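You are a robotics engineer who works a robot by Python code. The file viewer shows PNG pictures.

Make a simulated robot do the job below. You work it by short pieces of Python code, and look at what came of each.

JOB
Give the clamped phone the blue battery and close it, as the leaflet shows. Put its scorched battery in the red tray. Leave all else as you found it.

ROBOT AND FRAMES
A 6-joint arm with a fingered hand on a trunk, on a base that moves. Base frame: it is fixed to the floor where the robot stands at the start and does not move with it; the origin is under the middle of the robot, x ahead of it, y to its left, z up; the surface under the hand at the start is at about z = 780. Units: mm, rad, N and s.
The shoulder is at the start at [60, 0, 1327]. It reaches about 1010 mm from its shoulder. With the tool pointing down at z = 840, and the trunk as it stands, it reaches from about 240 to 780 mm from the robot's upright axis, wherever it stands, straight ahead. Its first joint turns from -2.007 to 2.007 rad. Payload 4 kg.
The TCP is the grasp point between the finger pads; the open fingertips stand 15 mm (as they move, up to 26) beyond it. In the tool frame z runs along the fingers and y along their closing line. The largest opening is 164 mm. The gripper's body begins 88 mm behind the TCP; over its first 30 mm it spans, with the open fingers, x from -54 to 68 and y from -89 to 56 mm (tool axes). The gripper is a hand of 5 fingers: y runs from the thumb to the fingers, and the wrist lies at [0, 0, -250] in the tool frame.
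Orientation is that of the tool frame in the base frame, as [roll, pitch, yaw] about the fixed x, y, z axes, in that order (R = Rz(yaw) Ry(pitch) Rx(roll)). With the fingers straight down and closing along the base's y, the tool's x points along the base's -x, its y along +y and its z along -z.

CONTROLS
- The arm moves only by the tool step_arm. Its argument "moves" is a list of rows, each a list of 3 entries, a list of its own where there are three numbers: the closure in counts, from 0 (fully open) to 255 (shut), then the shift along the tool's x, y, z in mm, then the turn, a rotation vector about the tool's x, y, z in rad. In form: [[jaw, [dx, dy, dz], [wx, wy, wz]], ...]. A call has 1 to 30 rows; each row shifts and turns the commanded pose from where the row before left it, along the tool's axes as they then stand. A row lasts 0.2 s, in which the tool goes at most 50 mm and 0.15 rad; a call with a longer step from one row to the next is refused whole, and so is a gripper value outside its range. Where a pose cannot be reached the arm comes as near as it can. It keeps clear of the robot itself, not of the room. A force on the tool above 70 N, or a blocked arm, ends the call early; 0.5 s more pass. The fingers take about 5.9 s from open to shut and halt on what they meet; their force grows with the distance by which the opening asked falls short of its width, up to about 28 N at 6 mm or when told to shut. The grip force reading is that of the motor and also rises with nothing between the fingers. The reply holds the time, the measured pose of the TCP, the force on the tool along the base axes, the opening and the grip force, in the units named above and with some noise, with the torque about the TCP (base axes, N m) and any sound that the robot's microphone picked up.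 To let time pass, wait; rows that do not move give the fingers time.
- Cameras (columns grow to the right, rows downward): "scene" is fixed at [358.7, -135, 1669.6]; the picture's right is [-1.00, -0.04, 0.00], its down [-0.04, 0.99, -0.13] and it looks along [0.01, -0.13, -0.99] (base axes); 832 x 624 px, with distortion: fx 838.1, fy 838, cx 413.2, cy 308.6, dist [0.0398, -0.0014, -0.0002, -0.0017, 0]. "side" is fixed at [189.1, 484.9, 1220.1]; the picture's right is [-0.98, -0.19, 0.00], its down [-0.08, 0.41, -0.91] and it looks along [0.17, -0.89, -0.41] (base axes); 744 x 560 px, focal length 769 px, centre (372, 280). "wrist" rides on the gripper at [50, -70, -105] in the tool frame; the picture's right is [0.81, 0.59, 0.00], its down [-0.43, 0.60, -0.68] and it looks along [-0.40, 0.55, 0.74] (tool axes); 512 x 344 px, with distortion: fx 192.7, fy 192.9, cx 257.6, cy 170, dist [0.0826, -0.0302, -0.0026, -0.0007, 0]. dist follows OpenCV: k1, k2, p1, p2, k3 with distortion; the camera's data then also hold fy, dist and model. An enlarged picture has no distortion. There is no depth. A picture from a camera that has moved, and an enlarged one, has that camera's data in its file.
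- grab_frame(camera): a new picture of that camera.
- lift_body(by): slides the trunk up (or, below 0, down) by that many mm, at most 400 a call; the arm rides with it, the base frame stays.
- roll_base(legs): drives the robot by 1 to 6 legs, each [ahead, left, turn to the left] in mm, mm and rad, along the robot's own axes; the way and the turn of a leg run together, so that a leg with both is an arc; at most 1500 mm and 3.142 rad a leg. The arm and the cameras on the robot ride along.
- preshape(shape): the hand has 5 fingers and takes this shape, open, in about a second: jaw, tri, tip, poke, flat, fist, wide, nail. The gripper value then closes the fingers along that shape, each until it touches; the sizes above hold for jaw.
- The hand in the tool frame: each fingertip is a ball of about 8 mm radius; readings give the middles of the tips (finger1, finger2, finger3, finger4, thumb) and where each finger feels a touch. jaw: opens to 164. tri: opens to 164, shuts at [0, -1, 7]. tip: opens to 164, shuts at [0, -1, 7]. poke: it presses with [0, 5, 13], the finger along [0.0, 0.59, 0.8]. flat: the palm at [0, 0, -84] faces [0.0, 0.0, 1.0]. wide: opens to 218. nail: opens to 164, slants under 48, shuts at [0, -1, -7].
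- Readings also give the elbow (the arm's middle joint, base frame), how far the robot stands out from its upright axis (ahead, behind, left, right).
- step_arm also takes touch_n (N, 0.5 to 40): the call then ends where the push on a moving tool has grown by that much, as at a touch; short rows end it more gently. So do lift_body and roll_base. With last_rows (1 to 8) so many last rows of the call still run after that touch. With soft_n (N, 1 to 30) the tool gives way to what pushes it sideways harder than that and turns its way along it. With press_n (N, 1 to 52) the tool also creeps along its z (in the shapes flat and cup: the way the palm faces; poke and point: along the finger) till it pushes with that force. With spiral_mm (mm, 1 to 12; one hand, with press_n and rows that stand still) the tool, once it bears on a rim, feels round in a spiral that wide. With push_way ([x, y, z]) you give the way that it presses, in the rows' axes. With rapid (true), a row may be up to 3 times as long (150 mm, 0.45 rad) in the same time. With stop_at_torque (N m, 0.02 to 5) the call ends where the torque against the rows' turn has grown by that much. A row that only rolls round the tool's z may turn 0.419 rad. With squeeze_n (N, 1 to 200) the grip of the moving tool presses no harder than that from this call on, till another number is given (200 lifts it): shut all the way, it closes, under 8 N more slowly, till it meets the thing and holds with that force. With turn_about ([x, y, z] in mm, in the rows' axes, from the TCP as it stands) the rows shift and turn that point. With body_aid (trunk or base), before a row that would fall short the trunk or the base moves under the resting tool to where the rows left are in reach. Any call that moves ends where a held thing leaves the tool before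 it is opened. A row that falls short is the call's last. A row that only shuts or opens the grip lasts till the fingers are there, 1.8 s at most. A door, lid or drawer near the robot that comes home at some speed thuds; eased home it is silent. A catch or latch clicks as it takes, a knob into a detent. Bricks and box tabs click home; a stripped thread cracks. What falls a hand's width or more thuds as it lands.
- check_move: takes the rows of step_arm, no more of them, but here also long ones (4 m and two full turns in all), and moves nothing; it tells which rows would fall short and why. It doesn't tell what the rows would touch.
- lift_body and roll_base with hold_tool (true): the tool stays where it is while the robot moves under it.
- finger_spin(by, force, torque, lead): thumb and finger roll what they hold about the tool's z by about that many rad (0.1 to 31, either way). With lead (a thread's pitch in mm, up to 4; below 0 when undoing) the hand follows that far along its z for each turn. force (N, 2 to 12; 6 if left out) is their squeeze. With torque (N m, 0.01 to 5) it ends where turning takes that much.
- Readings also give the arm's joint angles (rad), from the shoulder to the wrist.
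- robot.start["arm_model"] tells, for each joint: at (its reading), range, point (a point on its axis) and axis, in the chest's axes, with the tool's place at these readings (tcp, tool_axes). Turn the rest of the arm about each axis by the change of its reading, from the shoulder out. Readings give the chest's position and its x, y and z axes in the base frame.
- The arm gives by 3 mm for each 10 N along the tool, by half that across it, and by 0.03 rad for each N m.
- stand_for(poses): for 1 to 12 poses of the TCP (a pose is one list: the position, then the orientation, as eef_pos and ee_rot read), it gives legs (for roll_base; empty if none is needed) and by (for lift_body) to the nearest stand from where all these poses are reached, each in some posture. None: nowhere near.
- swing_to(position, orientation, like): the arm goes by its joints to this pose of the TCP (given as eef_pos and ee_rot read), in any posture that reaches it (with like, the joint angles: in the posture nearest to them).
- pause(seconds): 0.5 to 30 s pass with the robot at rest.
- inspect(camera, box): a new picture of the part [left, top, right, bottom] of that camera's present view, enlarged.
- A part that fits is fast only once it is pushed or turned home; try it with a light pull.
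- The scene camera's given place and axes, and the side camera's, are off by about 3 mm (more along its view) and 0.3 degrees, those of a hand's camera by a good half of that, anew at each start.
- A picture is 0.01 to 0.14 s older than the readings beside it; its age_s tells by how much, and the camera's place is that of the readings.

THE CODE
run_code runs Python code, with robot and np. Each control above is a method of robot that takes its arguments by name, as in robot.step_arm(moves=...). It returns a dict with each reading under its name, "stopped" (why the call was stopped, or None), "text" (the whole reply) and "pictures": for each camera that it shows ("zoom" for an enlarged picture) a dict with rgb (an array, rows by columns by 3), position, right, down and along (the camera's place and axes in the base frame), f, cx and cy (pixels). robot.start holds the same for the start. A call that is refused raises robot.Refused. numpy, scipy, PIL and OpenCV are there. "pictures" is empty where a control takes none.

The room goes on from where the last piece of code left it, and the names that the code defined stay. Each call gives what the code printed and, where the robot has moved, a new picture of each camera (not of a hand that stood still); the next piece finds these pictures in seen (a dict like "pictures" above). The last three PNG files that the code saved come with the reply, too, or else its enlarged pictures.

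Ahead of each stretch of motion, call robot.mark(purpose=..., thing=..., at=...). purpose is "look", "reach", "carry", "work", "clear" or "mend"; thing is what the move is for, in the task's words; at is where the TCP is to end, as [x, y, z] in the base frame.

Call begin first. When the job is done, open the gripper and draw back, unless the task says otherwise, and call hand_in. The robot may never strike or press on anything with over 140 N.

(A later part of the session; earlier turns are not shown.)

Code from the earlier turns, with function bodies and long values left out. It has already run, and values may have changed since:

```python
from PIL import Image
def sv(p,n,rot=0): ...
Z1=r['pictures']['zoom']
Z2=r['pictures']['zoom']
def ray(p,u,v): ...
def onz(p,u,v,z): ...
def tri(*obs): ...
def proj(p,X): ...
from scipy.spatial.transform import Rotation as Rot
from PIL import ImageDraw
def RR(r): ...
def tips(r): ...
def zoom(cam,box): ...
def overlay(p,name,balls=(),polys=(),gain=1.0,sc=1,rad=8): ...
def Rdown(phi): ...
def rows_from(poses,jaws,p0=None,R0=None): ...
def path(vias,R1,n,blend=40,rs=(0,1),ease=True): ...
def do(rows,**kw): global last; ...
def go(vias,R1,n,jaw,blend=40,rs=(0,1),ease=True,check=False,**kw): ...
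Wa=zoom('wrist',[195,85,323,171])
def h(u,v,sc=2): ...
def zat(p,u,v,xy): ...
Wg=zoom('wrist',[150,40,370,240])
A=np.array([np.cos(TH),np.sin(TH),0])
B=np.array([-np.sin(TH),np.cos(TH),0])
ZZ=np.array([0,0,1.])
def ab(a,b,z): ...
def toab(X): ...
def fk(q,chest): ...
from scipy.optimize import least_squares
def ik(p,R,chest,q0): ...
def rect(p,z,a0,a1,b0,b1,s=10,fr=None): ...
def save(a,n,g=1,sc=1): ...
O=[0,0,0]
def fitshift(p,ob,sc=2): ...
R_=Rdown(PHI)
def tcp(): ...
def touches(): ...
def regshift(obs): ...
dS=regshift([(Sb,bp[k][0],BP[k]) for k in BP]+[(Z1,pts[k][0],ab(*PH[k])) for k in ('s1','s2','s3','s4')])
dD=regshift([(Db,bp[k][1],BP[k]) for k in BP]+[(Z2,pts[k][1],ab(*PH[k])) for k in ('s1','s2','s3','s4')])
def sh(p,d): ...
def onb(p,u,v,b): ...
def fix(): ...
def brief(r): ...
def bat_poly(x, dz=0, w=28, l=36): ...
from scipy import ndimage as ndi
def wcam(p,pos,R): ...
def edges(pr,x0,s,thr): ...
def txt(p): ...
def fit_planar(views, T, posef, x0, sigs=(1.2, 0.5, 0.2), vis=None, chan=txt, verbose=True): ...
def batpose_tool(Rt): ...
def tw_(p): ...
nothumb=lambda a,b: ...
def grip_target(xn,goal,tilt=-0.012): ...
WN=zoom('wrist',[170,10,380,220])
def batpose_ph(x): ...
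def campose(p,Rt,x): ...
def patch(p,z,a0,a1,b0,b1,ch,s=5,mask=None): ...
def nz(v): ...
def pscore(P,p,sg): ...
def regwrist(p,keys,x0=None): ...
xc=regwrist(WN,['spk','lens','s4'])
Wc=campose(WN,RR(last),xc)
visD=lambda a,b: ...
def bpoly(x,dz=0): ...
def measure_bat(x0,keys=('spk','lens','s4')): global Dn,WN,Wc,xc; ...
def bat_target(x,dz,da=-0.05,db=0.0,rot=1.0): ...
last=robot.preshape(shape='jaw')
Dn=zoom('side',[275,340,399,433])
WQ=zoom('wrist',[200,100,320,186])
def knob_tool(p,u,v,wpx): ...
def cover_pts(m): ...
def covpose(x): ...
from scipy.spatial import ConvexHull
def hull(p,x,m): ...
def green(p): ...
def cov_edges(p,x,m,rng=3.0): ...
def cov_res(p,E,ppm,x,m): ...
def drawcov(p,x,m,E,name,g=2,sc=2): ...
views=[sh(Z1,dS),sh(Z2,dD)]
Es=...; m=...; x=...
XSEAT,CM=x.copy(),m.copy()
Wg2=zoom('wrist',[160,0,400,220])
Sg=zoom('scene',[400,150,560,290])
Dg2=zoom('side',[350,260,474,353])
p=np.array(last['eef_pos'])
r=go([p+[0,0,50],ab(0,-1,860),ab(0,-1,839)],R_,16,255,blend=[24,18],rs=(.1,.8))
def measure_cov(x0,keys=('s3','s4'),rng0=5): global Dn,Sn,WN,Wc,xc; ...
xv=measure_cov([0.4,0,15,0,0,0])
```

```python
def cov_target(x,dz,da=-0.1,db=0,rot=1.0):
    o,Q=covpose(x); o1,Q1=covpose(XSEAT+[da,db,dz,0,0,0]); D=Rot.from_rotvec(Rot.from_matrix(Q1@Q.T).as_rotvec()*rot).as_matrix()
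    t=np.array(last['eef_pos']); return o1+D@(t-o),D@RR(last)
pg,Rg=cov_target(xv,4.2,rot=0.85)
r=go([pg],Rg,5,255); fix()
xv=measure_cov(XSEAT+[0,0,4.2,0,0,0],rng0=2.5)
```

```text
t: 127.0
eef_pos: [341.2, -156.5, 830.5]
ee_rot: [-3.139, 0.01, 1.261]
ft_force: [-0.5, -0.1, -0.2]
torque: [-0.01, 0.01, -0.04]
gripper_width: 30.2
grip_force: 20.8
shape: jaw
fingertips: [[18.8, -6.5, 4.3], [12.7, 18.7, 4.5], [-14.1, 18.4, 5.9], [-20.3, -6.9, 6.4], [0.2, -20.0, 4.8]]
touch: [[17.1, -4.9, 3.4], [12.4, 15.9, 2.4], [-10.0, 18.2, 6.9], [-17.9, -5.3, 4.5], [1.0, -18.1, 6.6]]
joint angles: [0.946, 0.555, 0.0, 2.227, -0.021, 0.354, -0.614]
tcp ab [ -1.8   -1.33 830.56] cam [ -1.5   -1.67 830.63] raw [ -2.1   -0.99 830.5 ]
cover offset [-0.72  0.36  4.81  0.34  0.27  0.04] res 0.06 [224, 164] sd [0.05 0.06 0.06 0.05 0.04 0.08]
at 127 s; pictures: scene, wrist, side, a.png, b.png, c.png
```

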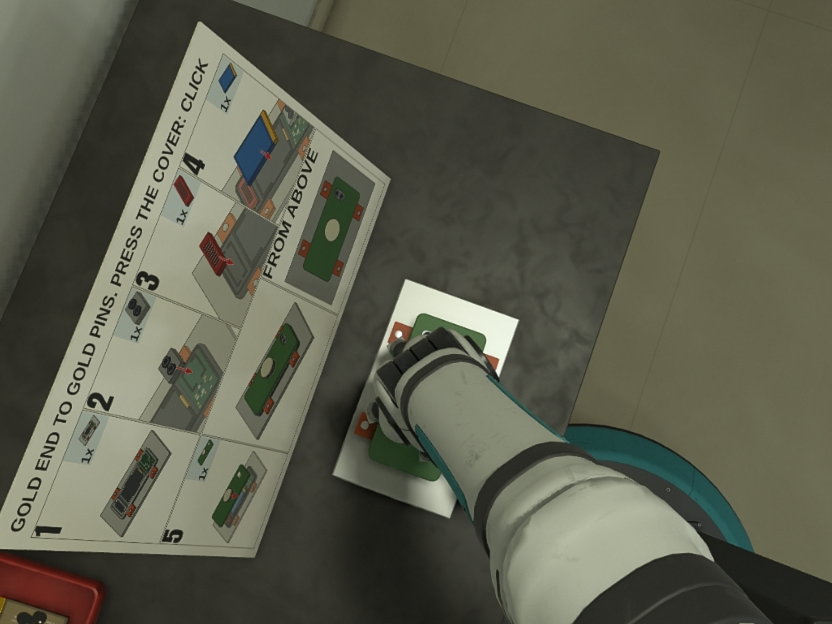

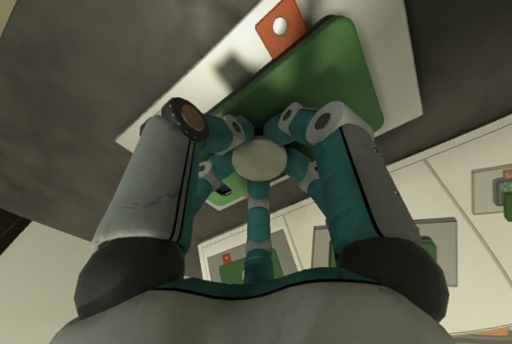

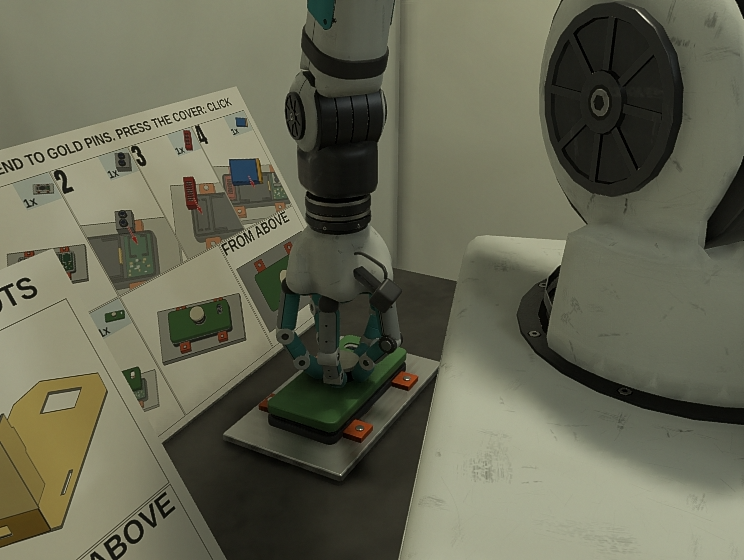

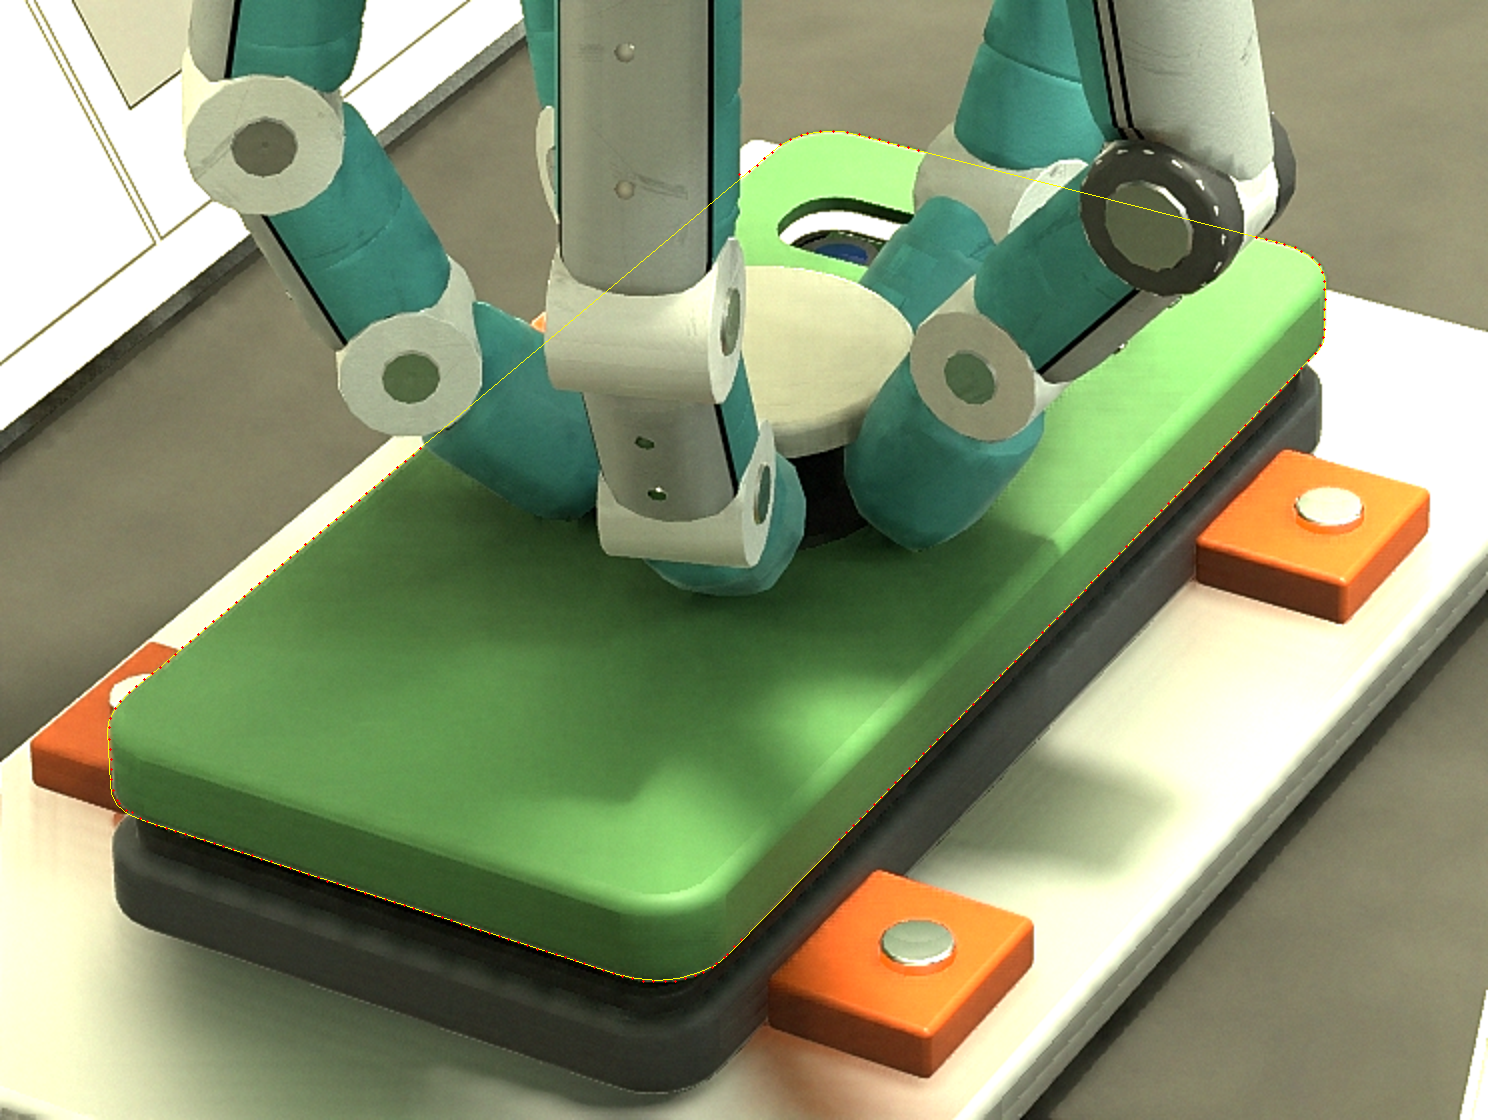

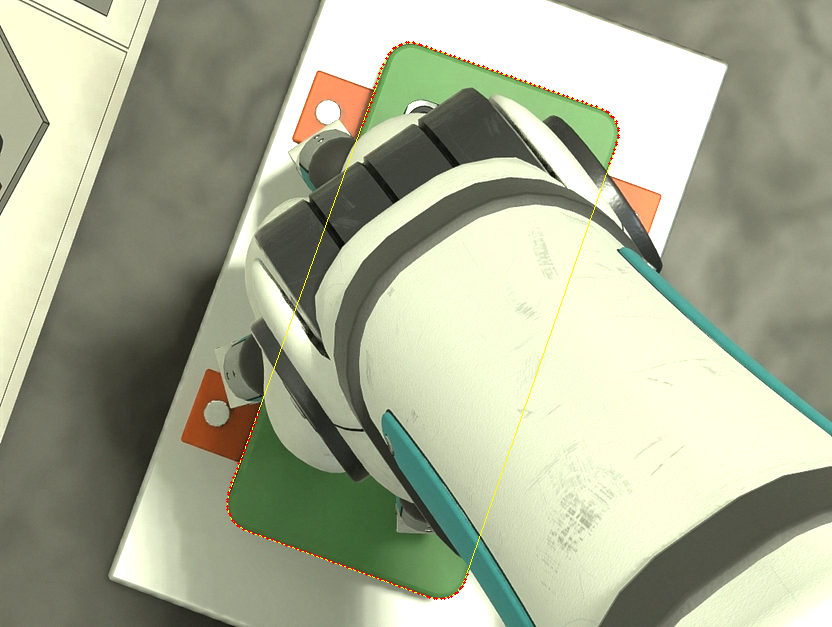

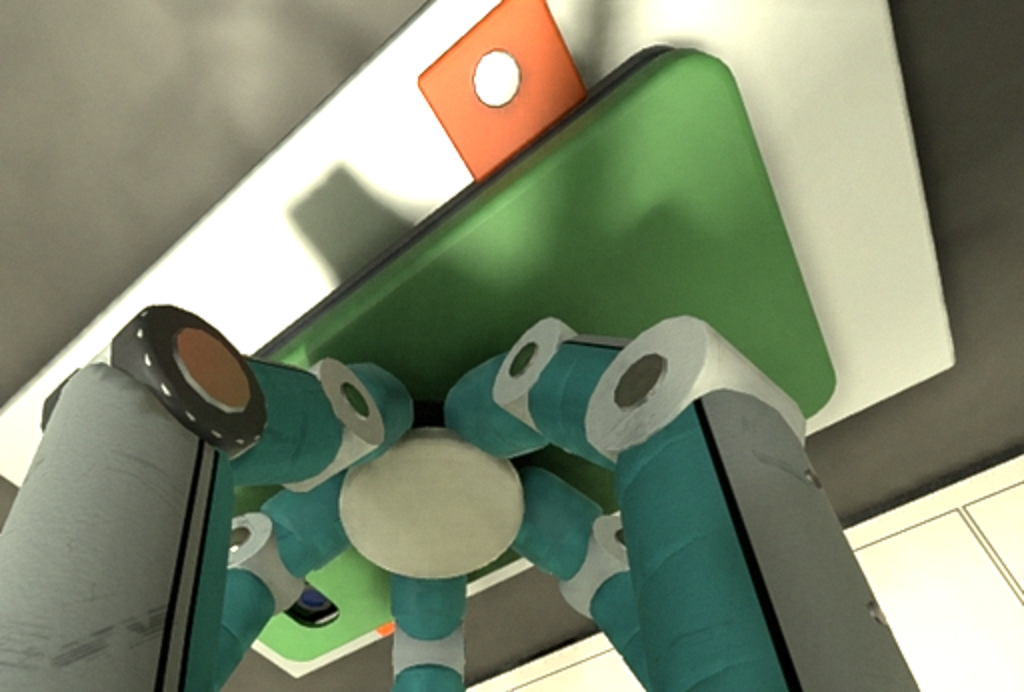

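```python
pg,Rg=cov_target(xv,2.6,da=-0.25,db=0.05,rot=0.8)
r=go([pg],Rg,3,255); fix()
xv=measure_cov(XSEAT+[0,0,2.6,0,0,0],rng0=2.0)
```

```text
t: 127.9
eef_pos: [341.9, -156.0, 827.0]
ee_rot: [3.142, 0.014, 1.251]
ft_force: [0.0, -0.2, -0.4]
torque: [-0.02, 0.0, 0.01]
gripper_width: 30.3
grip_force: 20.1
shape: jaw
fingertips: [[18.8, -6.5, 4.3], [12.7, 18.7, 4.5], [-14.0, 19.0, 4.7], [-20.3, -6.9, 6.4], [0.2, -20.0, 4.8]]
touch: [[16.9, -5.2, 4.9], [12.2, 15.8, 2.9], [-9.9, 18.4, 7.4], [-17.8, -6.5, 4.2], [1.5, -18.2, 6.3]]
joint angles: [0.941, 0.562, 0.0, 2.229, -0.038, 0.34, -0.583]
tcp ab [ -1.01  -0.37 826.99] cam [ -0.44  -0.45 826.99] raw [ -1.59  -0.3  827.  ]
cover offset [ 0.06  0.47  2.3  -0.3  -0.23 -0.1 ] res 0.075 [221, 165] sd [0.05 0.06 0.06 0.05 0.04 0.09]
at 128 s; pictures: scene, wrist, side, a.png, b.png, c.png
```

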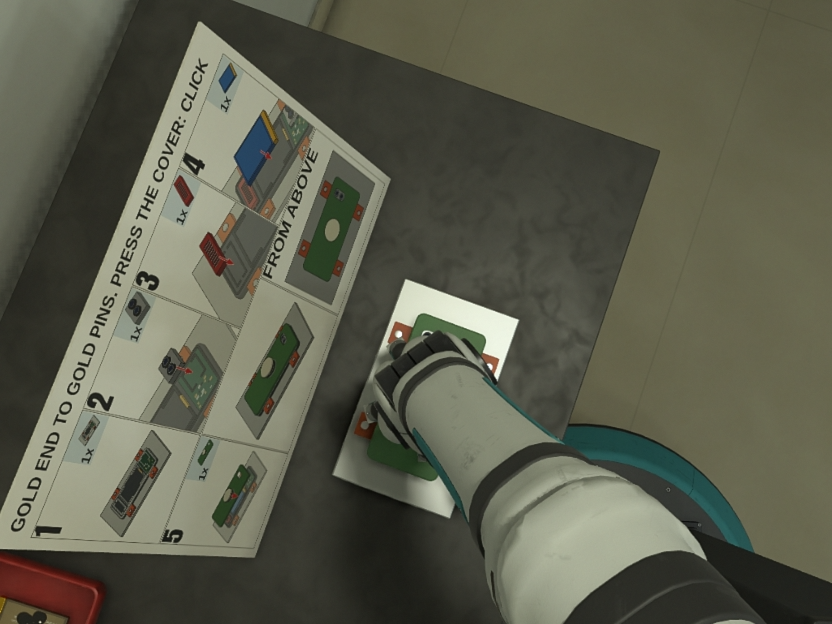

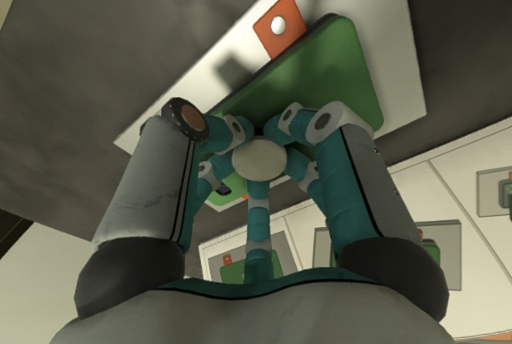

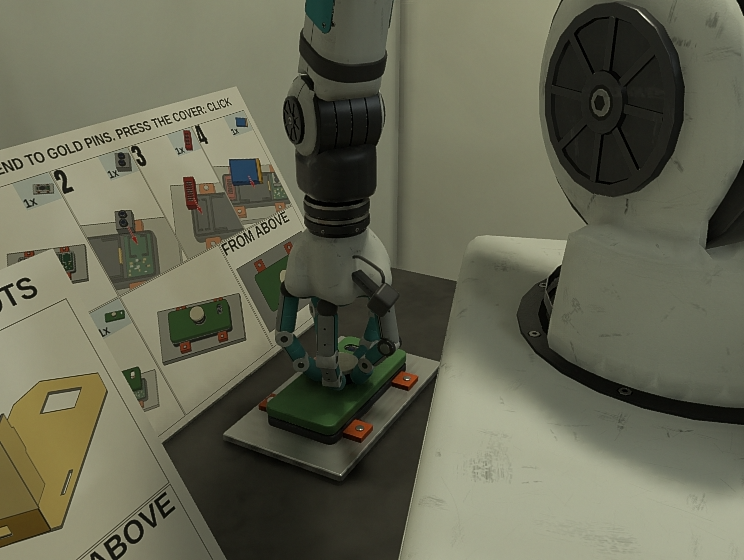

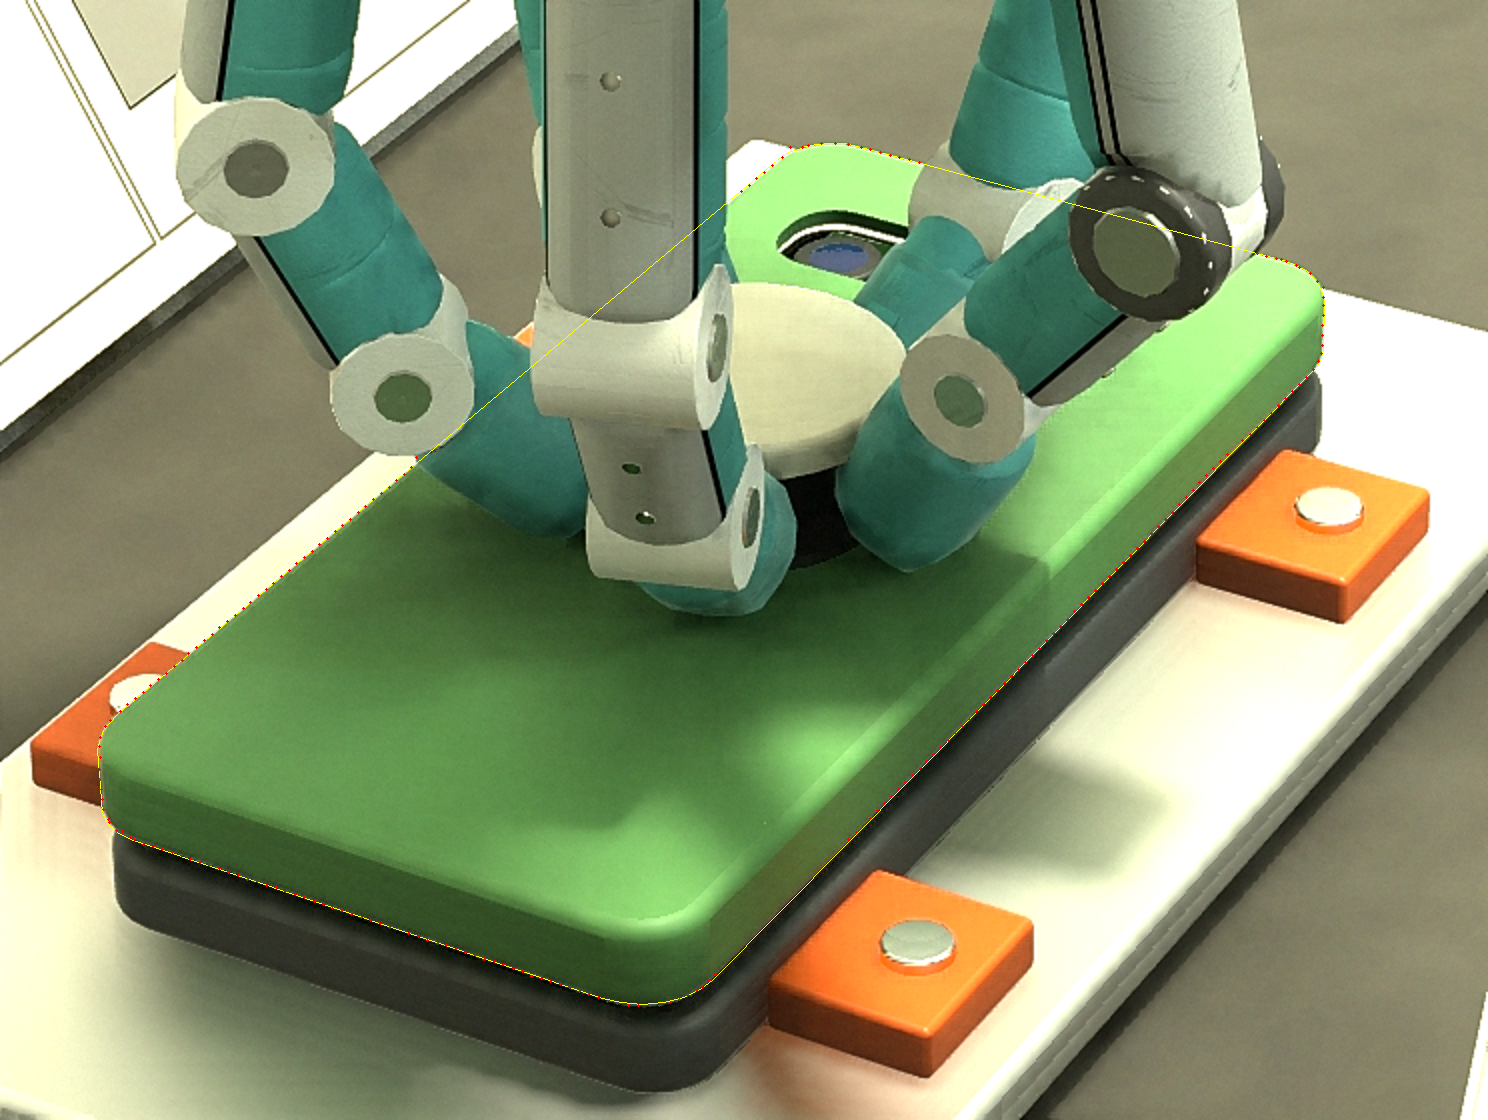

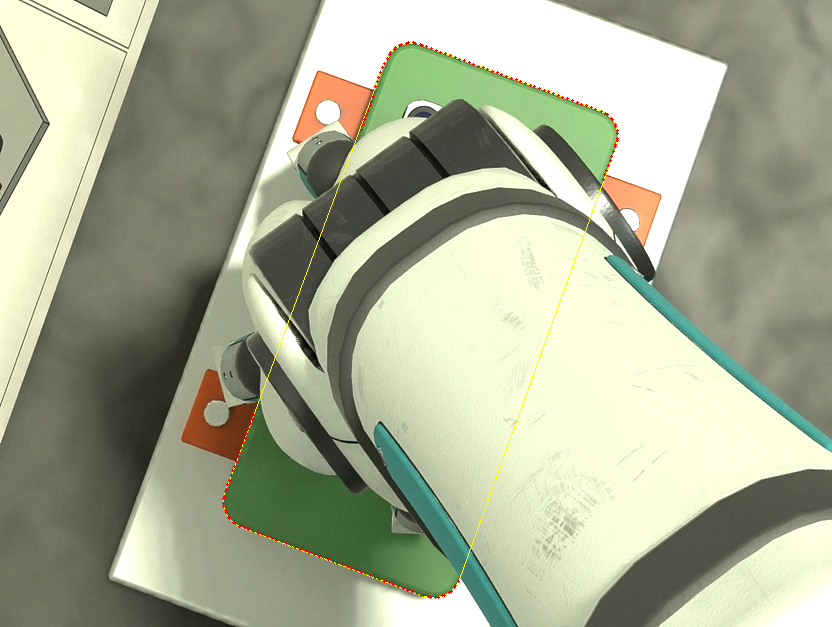

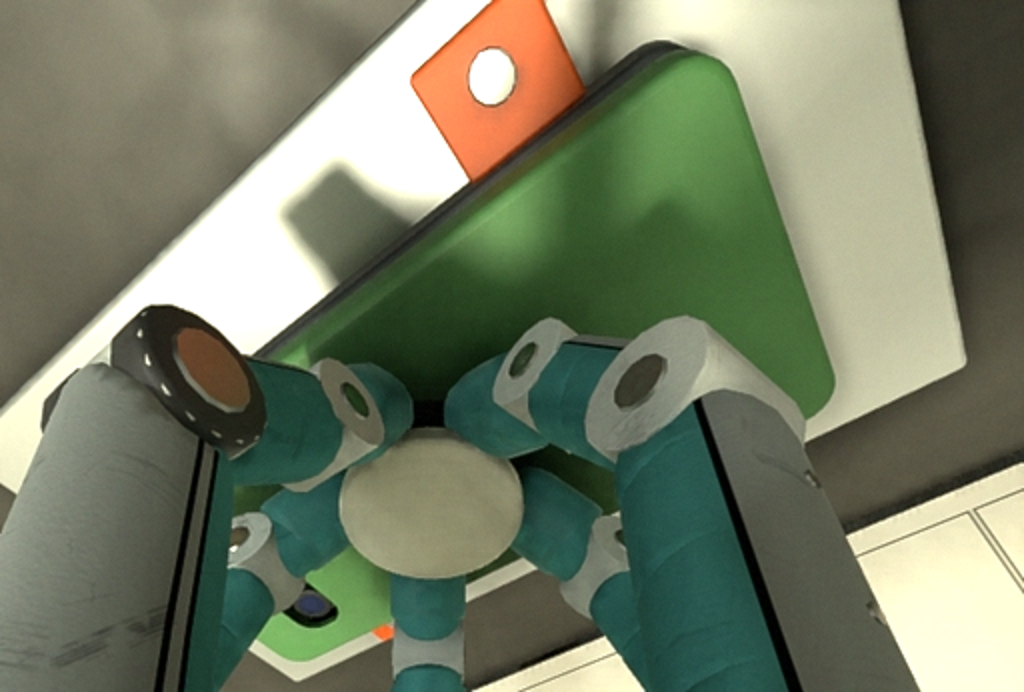

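```python
robot.mark(purpose='work',thing="the phone's cover",at=list(ab(-1,-0.7,824)))
Rt=RR(last)
rows=[[255,list(map(float,Rt.T@(da*A+db*B+dz*ZZ))),[0,0,w]] for da,db,dz,w in [(-.1,-.35,-.4,-.002),(0,0,-.8,0),(0,0,-.9,0),(0,0,-.9,0),(0,0,-.8,0)]]
r=do(rows+[[255,O,O]]*2); fix()
xv=measure_cov(XSEAT+[0,0,1,0,0,0],rng0=2.0)
```

```text
t: 129.3
eef_pos: [341.6, -157.4, 825.2]
ee_rot: [-3.14, 0.012, 1.253]
ft_force: [-0.7, 0.6, 5.3]
mean force: [-1.29, 1.15, 4.97]
torque: [0.1, 0.06, 0.05]
gripper_width: 30.5
grip_force: 20.1
shape: jaw
fingertips: [[18.4, -6.1, 5.5], [12.7, 18.7, 4.5], [-14.0, 19.0, 4.7], [-19.8, -7.2, 5.6], [0.2, -20.0, 4.8]]
touch: [[16.8, -5.5, 6.0], [12.4, 16.0, 4.8], [-10.7, 18.4, 6.9], [-18.7, -6.2, 4.1], [0.6, -18.9, 6.7]]
joint angles: [0.942, 0.571, 0.0, 2.222, -0.035, 0.342, -0.592]
heard: snap
tcp ab [ -1.19  -0.99 825.15] cam [ -0.93  -0.25 825.1 ] raw [ -1.45  -1.72 825.2 ]
cover offset [-0.12 -0.07 -0.08 -0.28  0.04  0.05] res 0.07 [212, 164] sd [0.05 0.06 0.06 0.04 0.05 0.09]
at 129 s; pictures: scene, wrist, side, a.png, b.png, c.png
```

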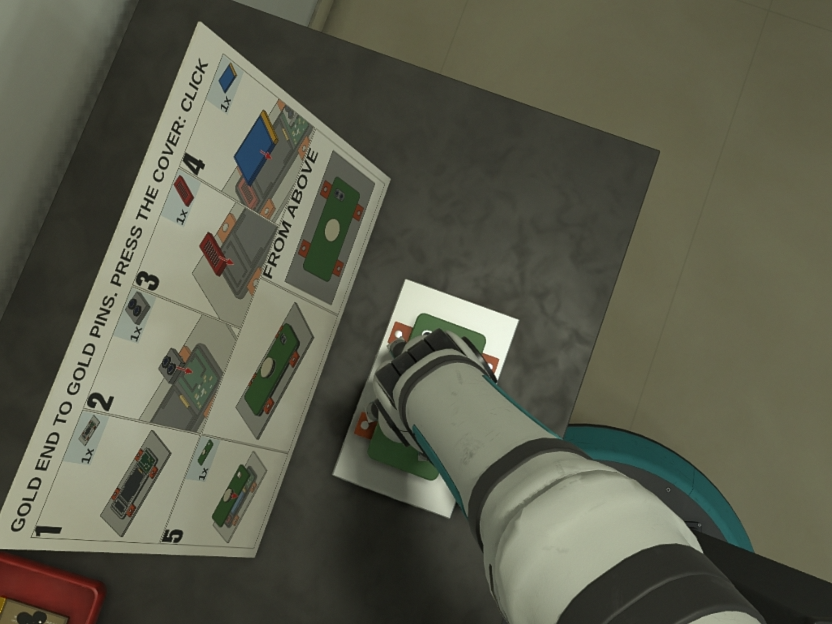

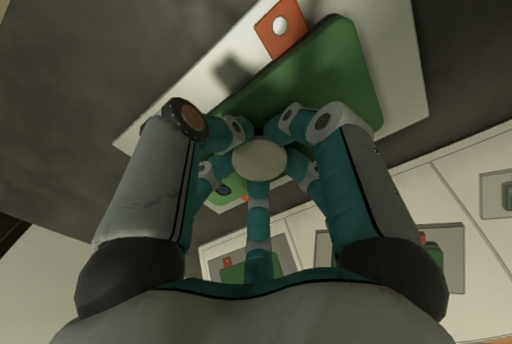

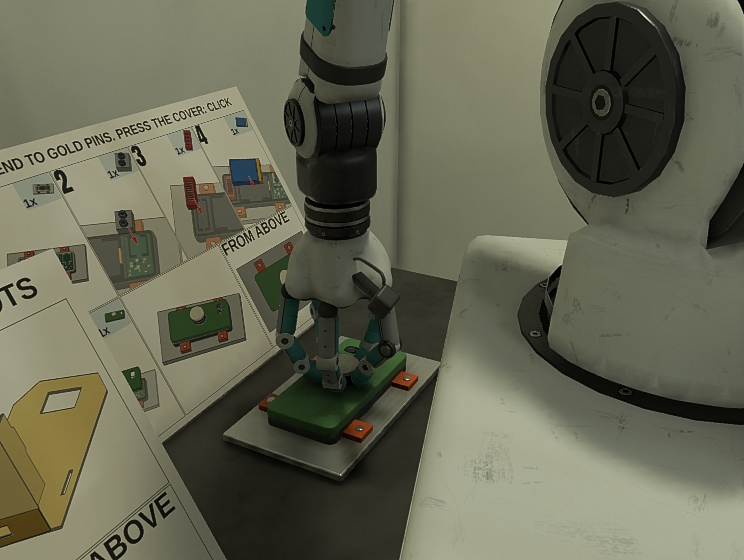

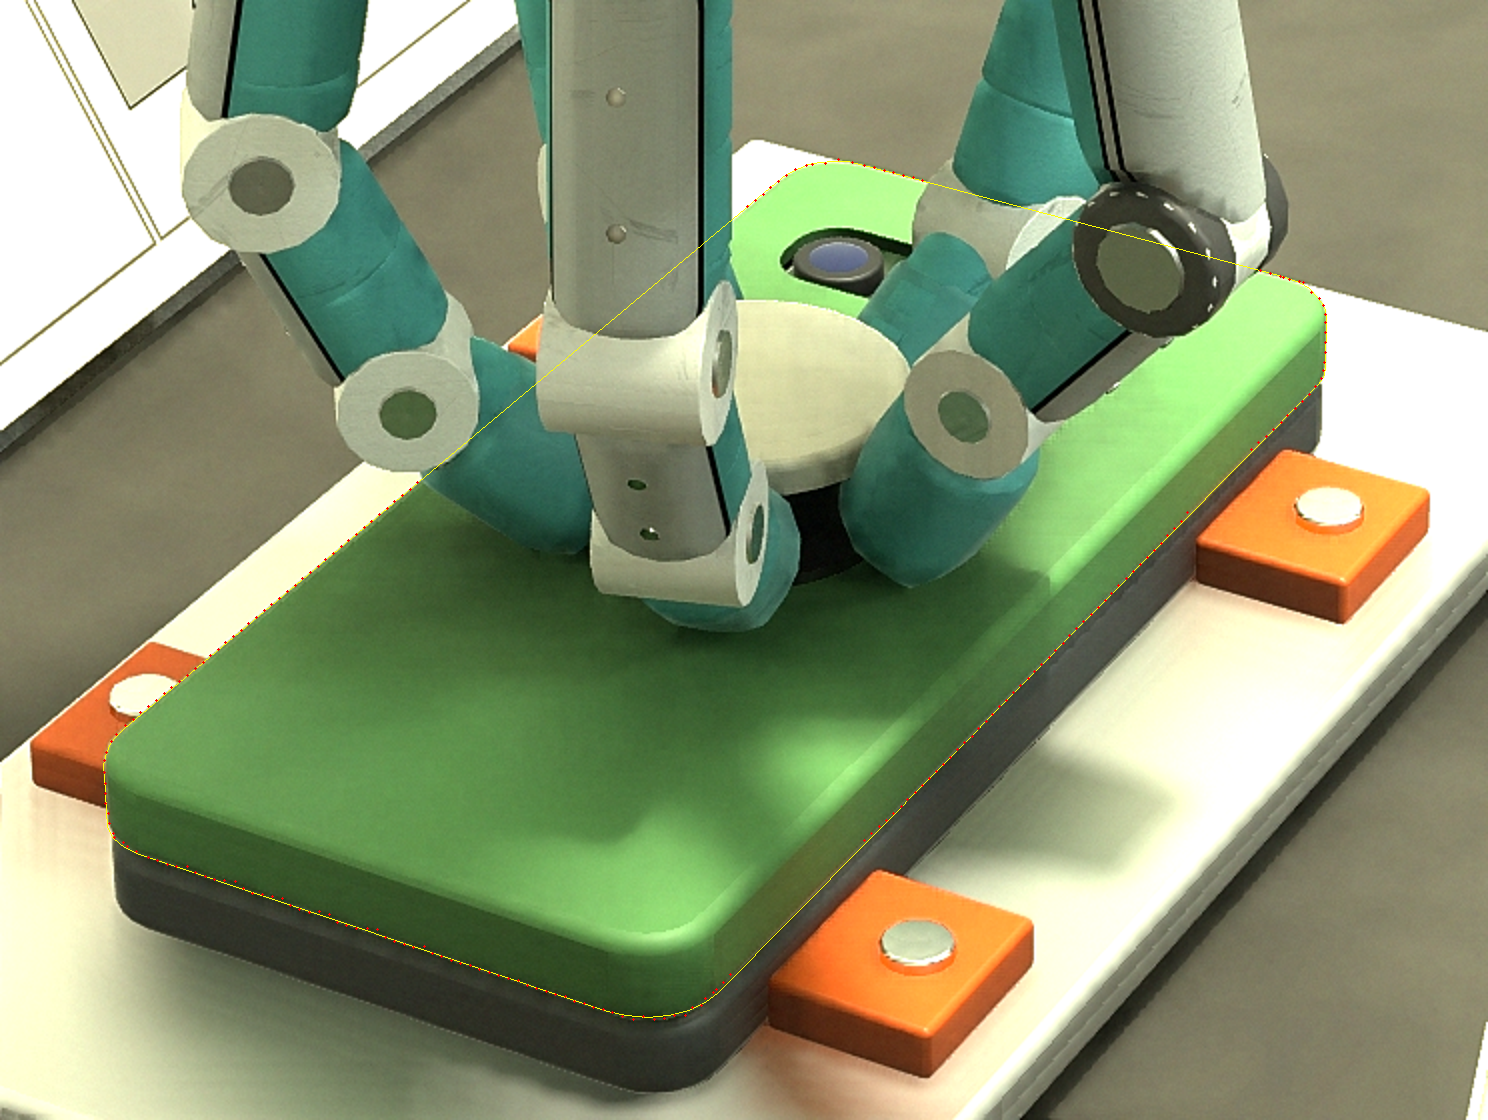

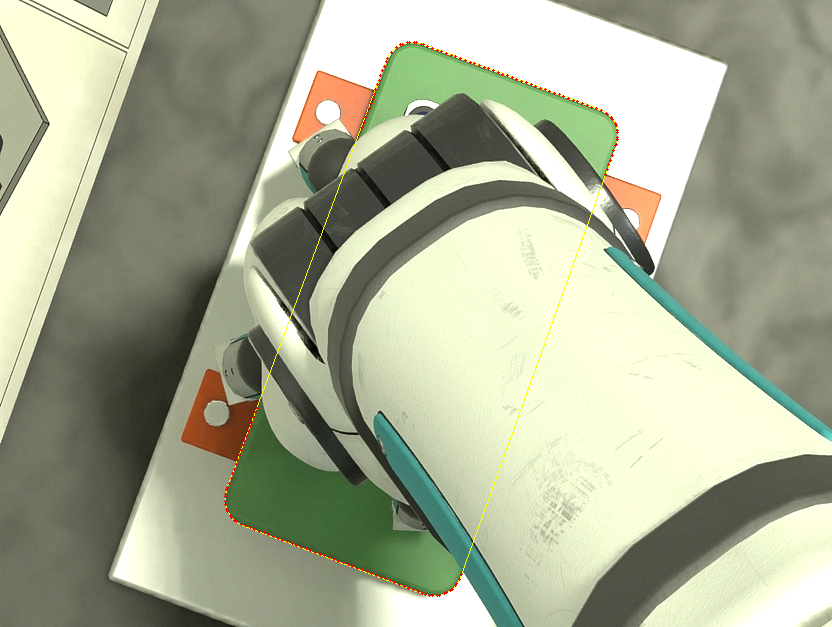

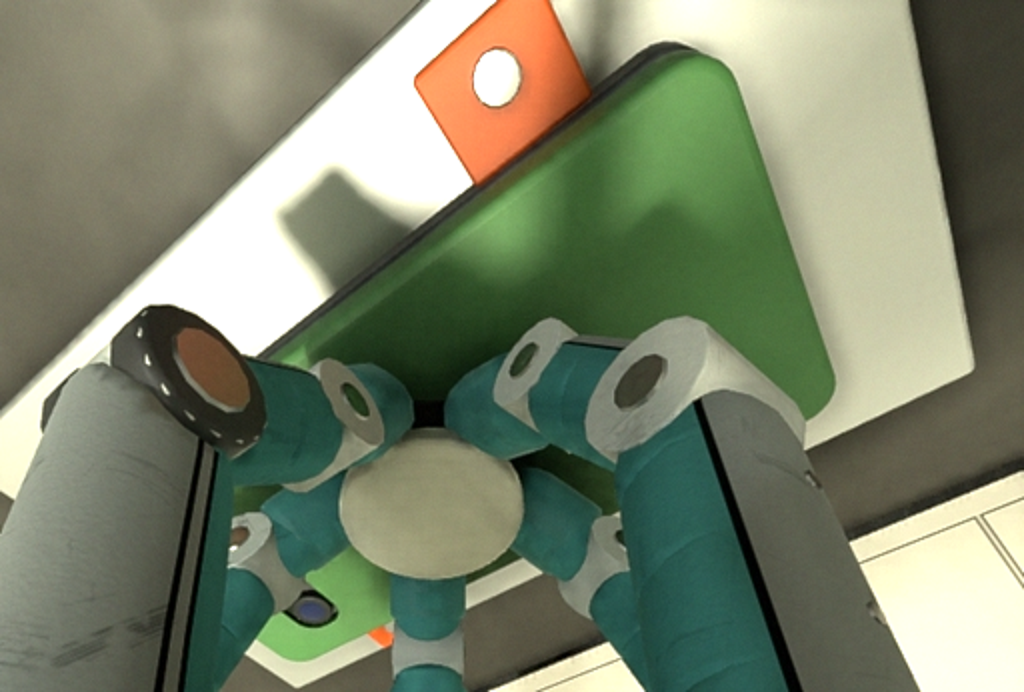

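```python
r=do([[255,[0,0,-0.8],O],[255,[0,0,-0.7],O],[255,[0,0,-0.5],O]]+[[255,O,O]]*4); fix()
xv=measure_cov(XSEAT+[0,0,0,0,0,0],rng0=2.0)
```

```text
t: 130.8
eef_pos: [341.6, -157.4, 825.2]
ee_rot: [-3.139, 0.014, 1.252]
ft_force: [-1.9, 1.7, -1.0]
mean force: [-0.72, 0.99, -1.0]
torque: [0.08, 0.02, 0.03]
gripper_width: 30.8
grip_force: 19.4
shape: jaw
fingertips: [[18.7, -5.3, 4.9], [12.7, 18.7, 4.5], [-14.0, 19.0, 4.7], [-19.8, -7.2, 5.6], [0.2, -20.0, 4.8]]
touch: [[16.9, -5.6, 6.5], [11.5, 15.3, 2.5], [-11.3, 17.6, 6.2], [-17.9, -6.5, 3.7], [0.0, -17.8, 4.7]]
joint angles: [0.942, 0.569, 0.0, 2.224, -0.033, 0.342, -0.593]
tcp ab [ -1.3   -1.19 825.17] cam [ -1.15  -0.65 825.14] raw [ -1.45  -1.72 825.2 ]
cover offset [-0.12 -0.07 -0.08 -0.28  0.04  0.05] res 0.071 [214, 164] sd [0.05 0.06 0.06 0.04 0.05 0.09]
at 131 s; pictures: scene, wrist, side, a.png, b.png, c.png
```

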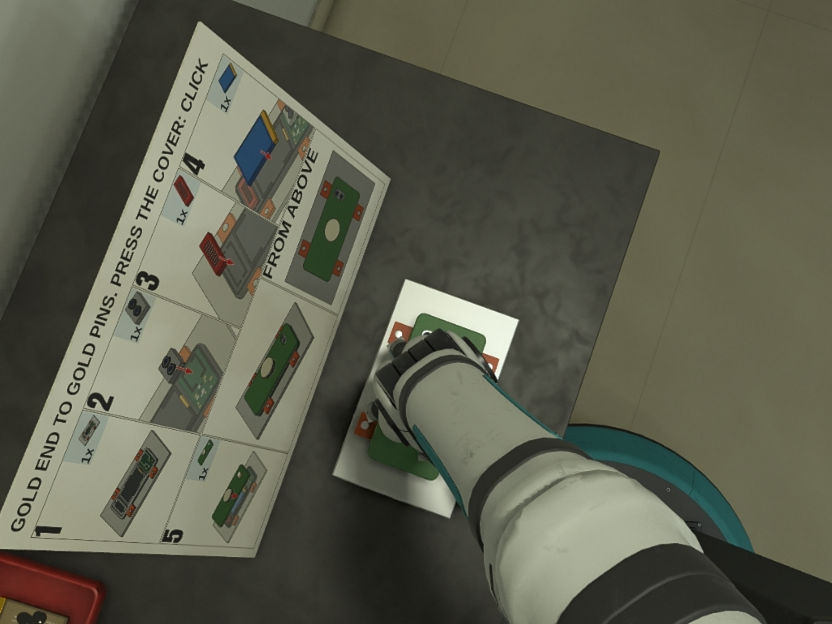

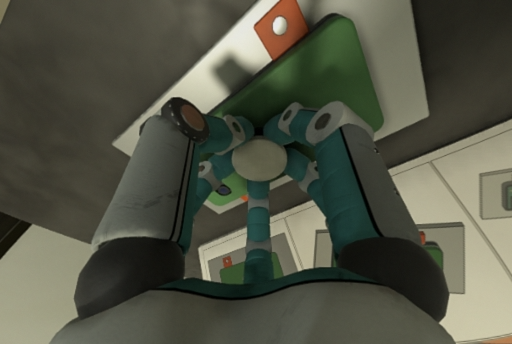

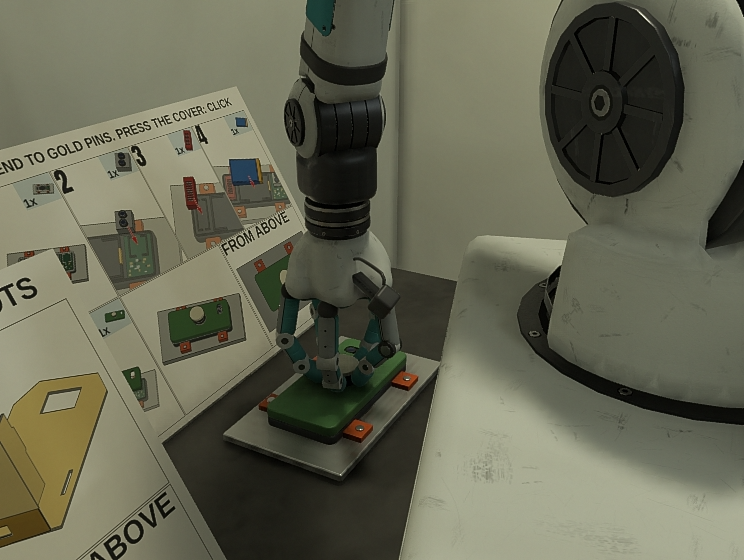

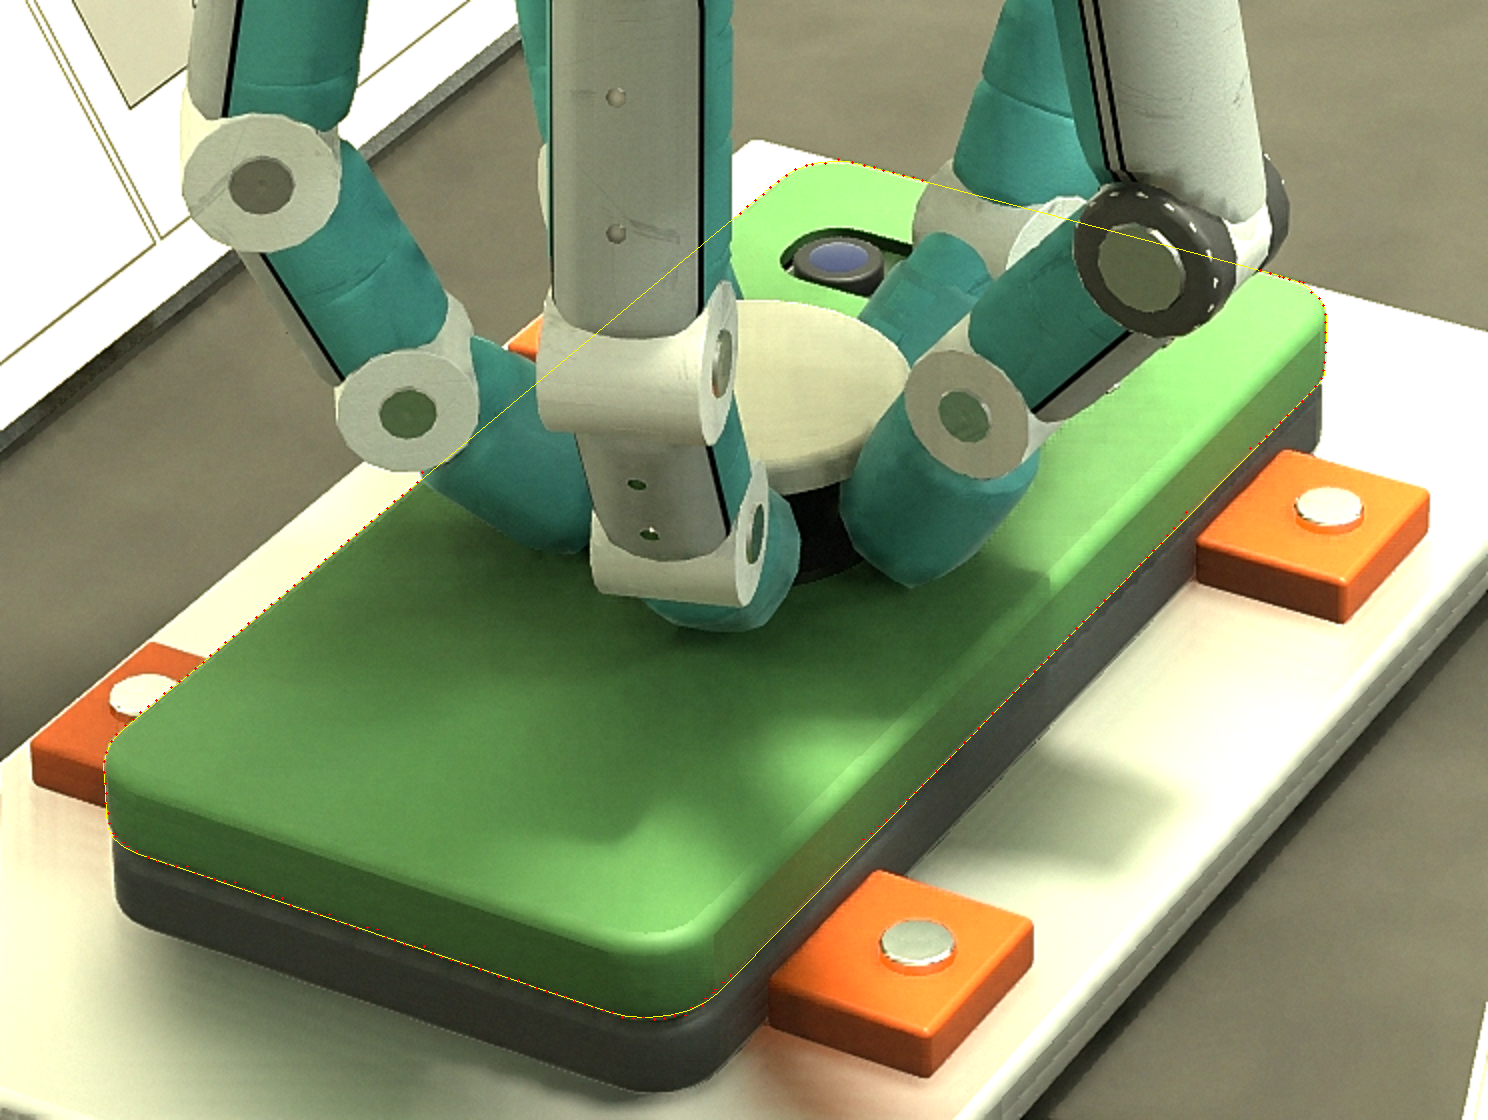

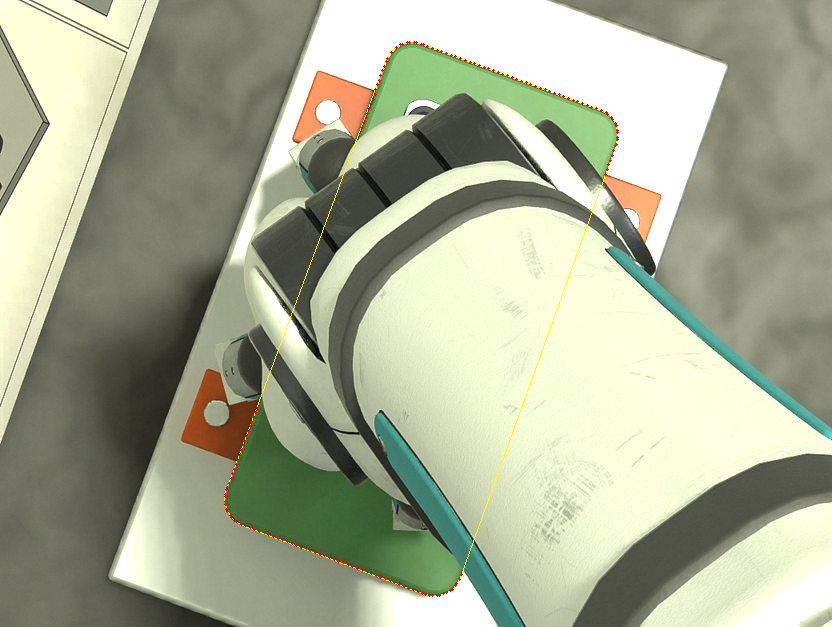

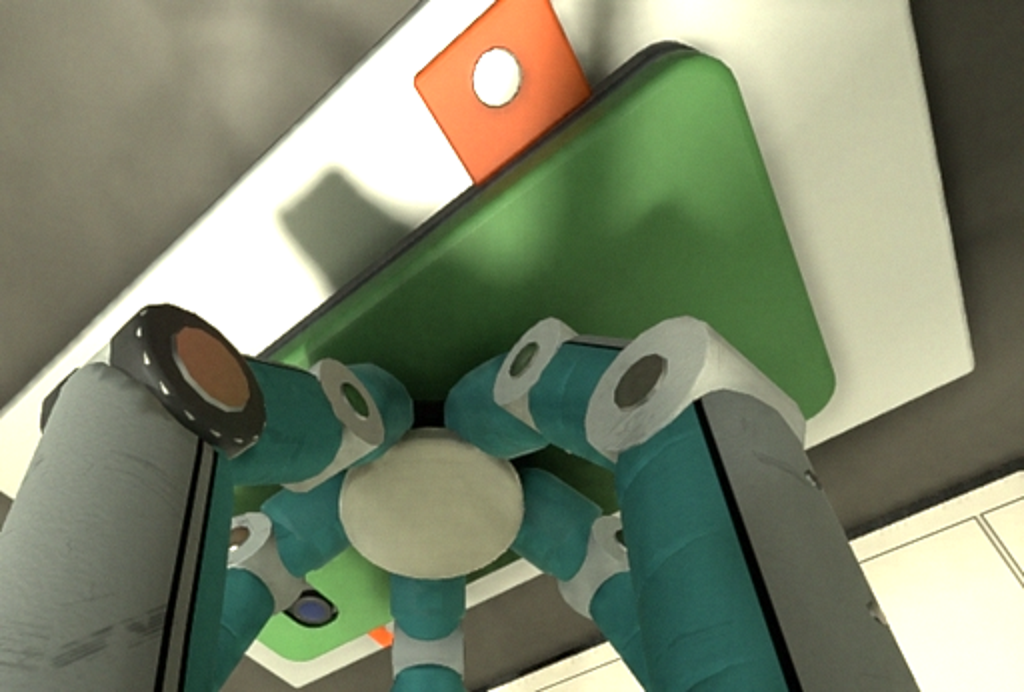

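```python
r=do([[255,[0,0,-0.4],O]]+[[255,O,O]]*3); fix()
held=r['mean force'][2]<-1.5 and 'pop' not in r['text']; print('held',held)
if held:
    robot.mark(purpose='clear',thing="the phone's cover",at=list(ab(-30,-215,950)))
    r=do([[196,[0,0,0.6],O],[192,O,O],[182,[0,0,-1],O],[173,[0,0,-1.2],O],[164,[0,0,-1.2],O],[155,[0,0,-1.2],O],[146,[0,0,-2],O]]); fix()
    if not r['stopped'] and r['gripper_width']>58:
        p=np.array(last['eef_pos'])
        r=go([p+[0,0,75],ab(-30,-215,950)],R_,16,[130,120,110]+[0]*13,blend=35); fix()
        xv=measure_cov(XSEAT,rng0=2.0)
        save(zoom('scene',[0,520,139,624])['rgb'],'c.png',2)
```

```text
t: 131.7
eef_pos: [341.5, -157.4, 825.2]
ee_rot: [3.14, 0.015, 1.253]
ft_force: [0.6, -1.4, -3.6]
mean force: [0.46, 0.03, -4.57]
torque: [0.09, -0.01, 0.04]
gripper_width: 30.8
grip_force: 19.1
shape: jaw
fingertips: [[18.3, -6.3, 4.7], [12.7, 18.7, 4.5], [-14.0, 19.0, 4.7], [-19.8, -7.2, 5.6], [0.2, -20.0, 4.8]]
touch: [[17.0, -5.3, 6.0], [12.4, 16.0, 3.1], [-11.5, 17.7, 6.0], [-18.3, -6.7, 3.8], [-0.4, -17.9, 5.6]]
joint angles: [0.944, 0.567, 0.0, 2.227, -0.031, 0.339, -0.593]
tcp ab [ -1.18  -1.14 825.29] cam [ -0.82  -0.53 825.38] raw [ -1.54  -1.75 825.2 ]
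held True
t: 134.4
eef_pos: [341.8, -157.0, 832.5]
ee_rot: [3.14, 0.016, 1.251]
ft_force: [-0.2, -0.4, -0.3]
torque: [-0.03, -0.02, -0.01]
gripper_width: 70.6
grip_force: 0.0
shape: jaw
fingertips: [[41.2, -14.5, 6.1], [23.9, 35.3, 6.7], [-24.8, 35.4, 7.7], [-40.4, -13.3, 7.0], [-0.1, -43.6, 6.0]]
joint angles: [0.944, 0.552, 0.0, 2.229, -0.037, 0.353, -0.588]
tcp ab [ -1.44  -2.27 832.32] cam [ -1.5   -3.26 832.13] raw [ -1.38  -1.28 832.5 ]
t: 138.2
eef_pos: [249.0, -352.4, 950.1]
ee_rot: [-3.141, -0.002, 1.262]
ft_force: [0.0, -0.2, 0.1]
torque: [0.01, 0.03, 0.01]
gripper_width: 163.8
grip_force: 0.0
shape: jaw
fingertips: [[86.1, -28.0, 7.5], [52.9, 72.7, 7.3], [-53.9, 73.5, 7.1], [-85.8, -27.0, 6.9], [0.4, -90.7, 7.5]]
joint angles: [1.307, 0.543, 0.0, 1.778, 0.002, 0.819, -1.0]
tcp ab [ -30.49 -214.77  950.78] cam [ -30.61 -213.89  951.46] raw [ -30.38 -215.64  950.1 ]
cover offset [-0.06  0.02 -0.07 -0.36  0.02  0.05] res 0.045 [297, 307] sd [0.03 0.04 0.04 0.04 0.03 0.07]
at 138 s; pictures: scene, wrist, side, a.png, b.png, c.png
```

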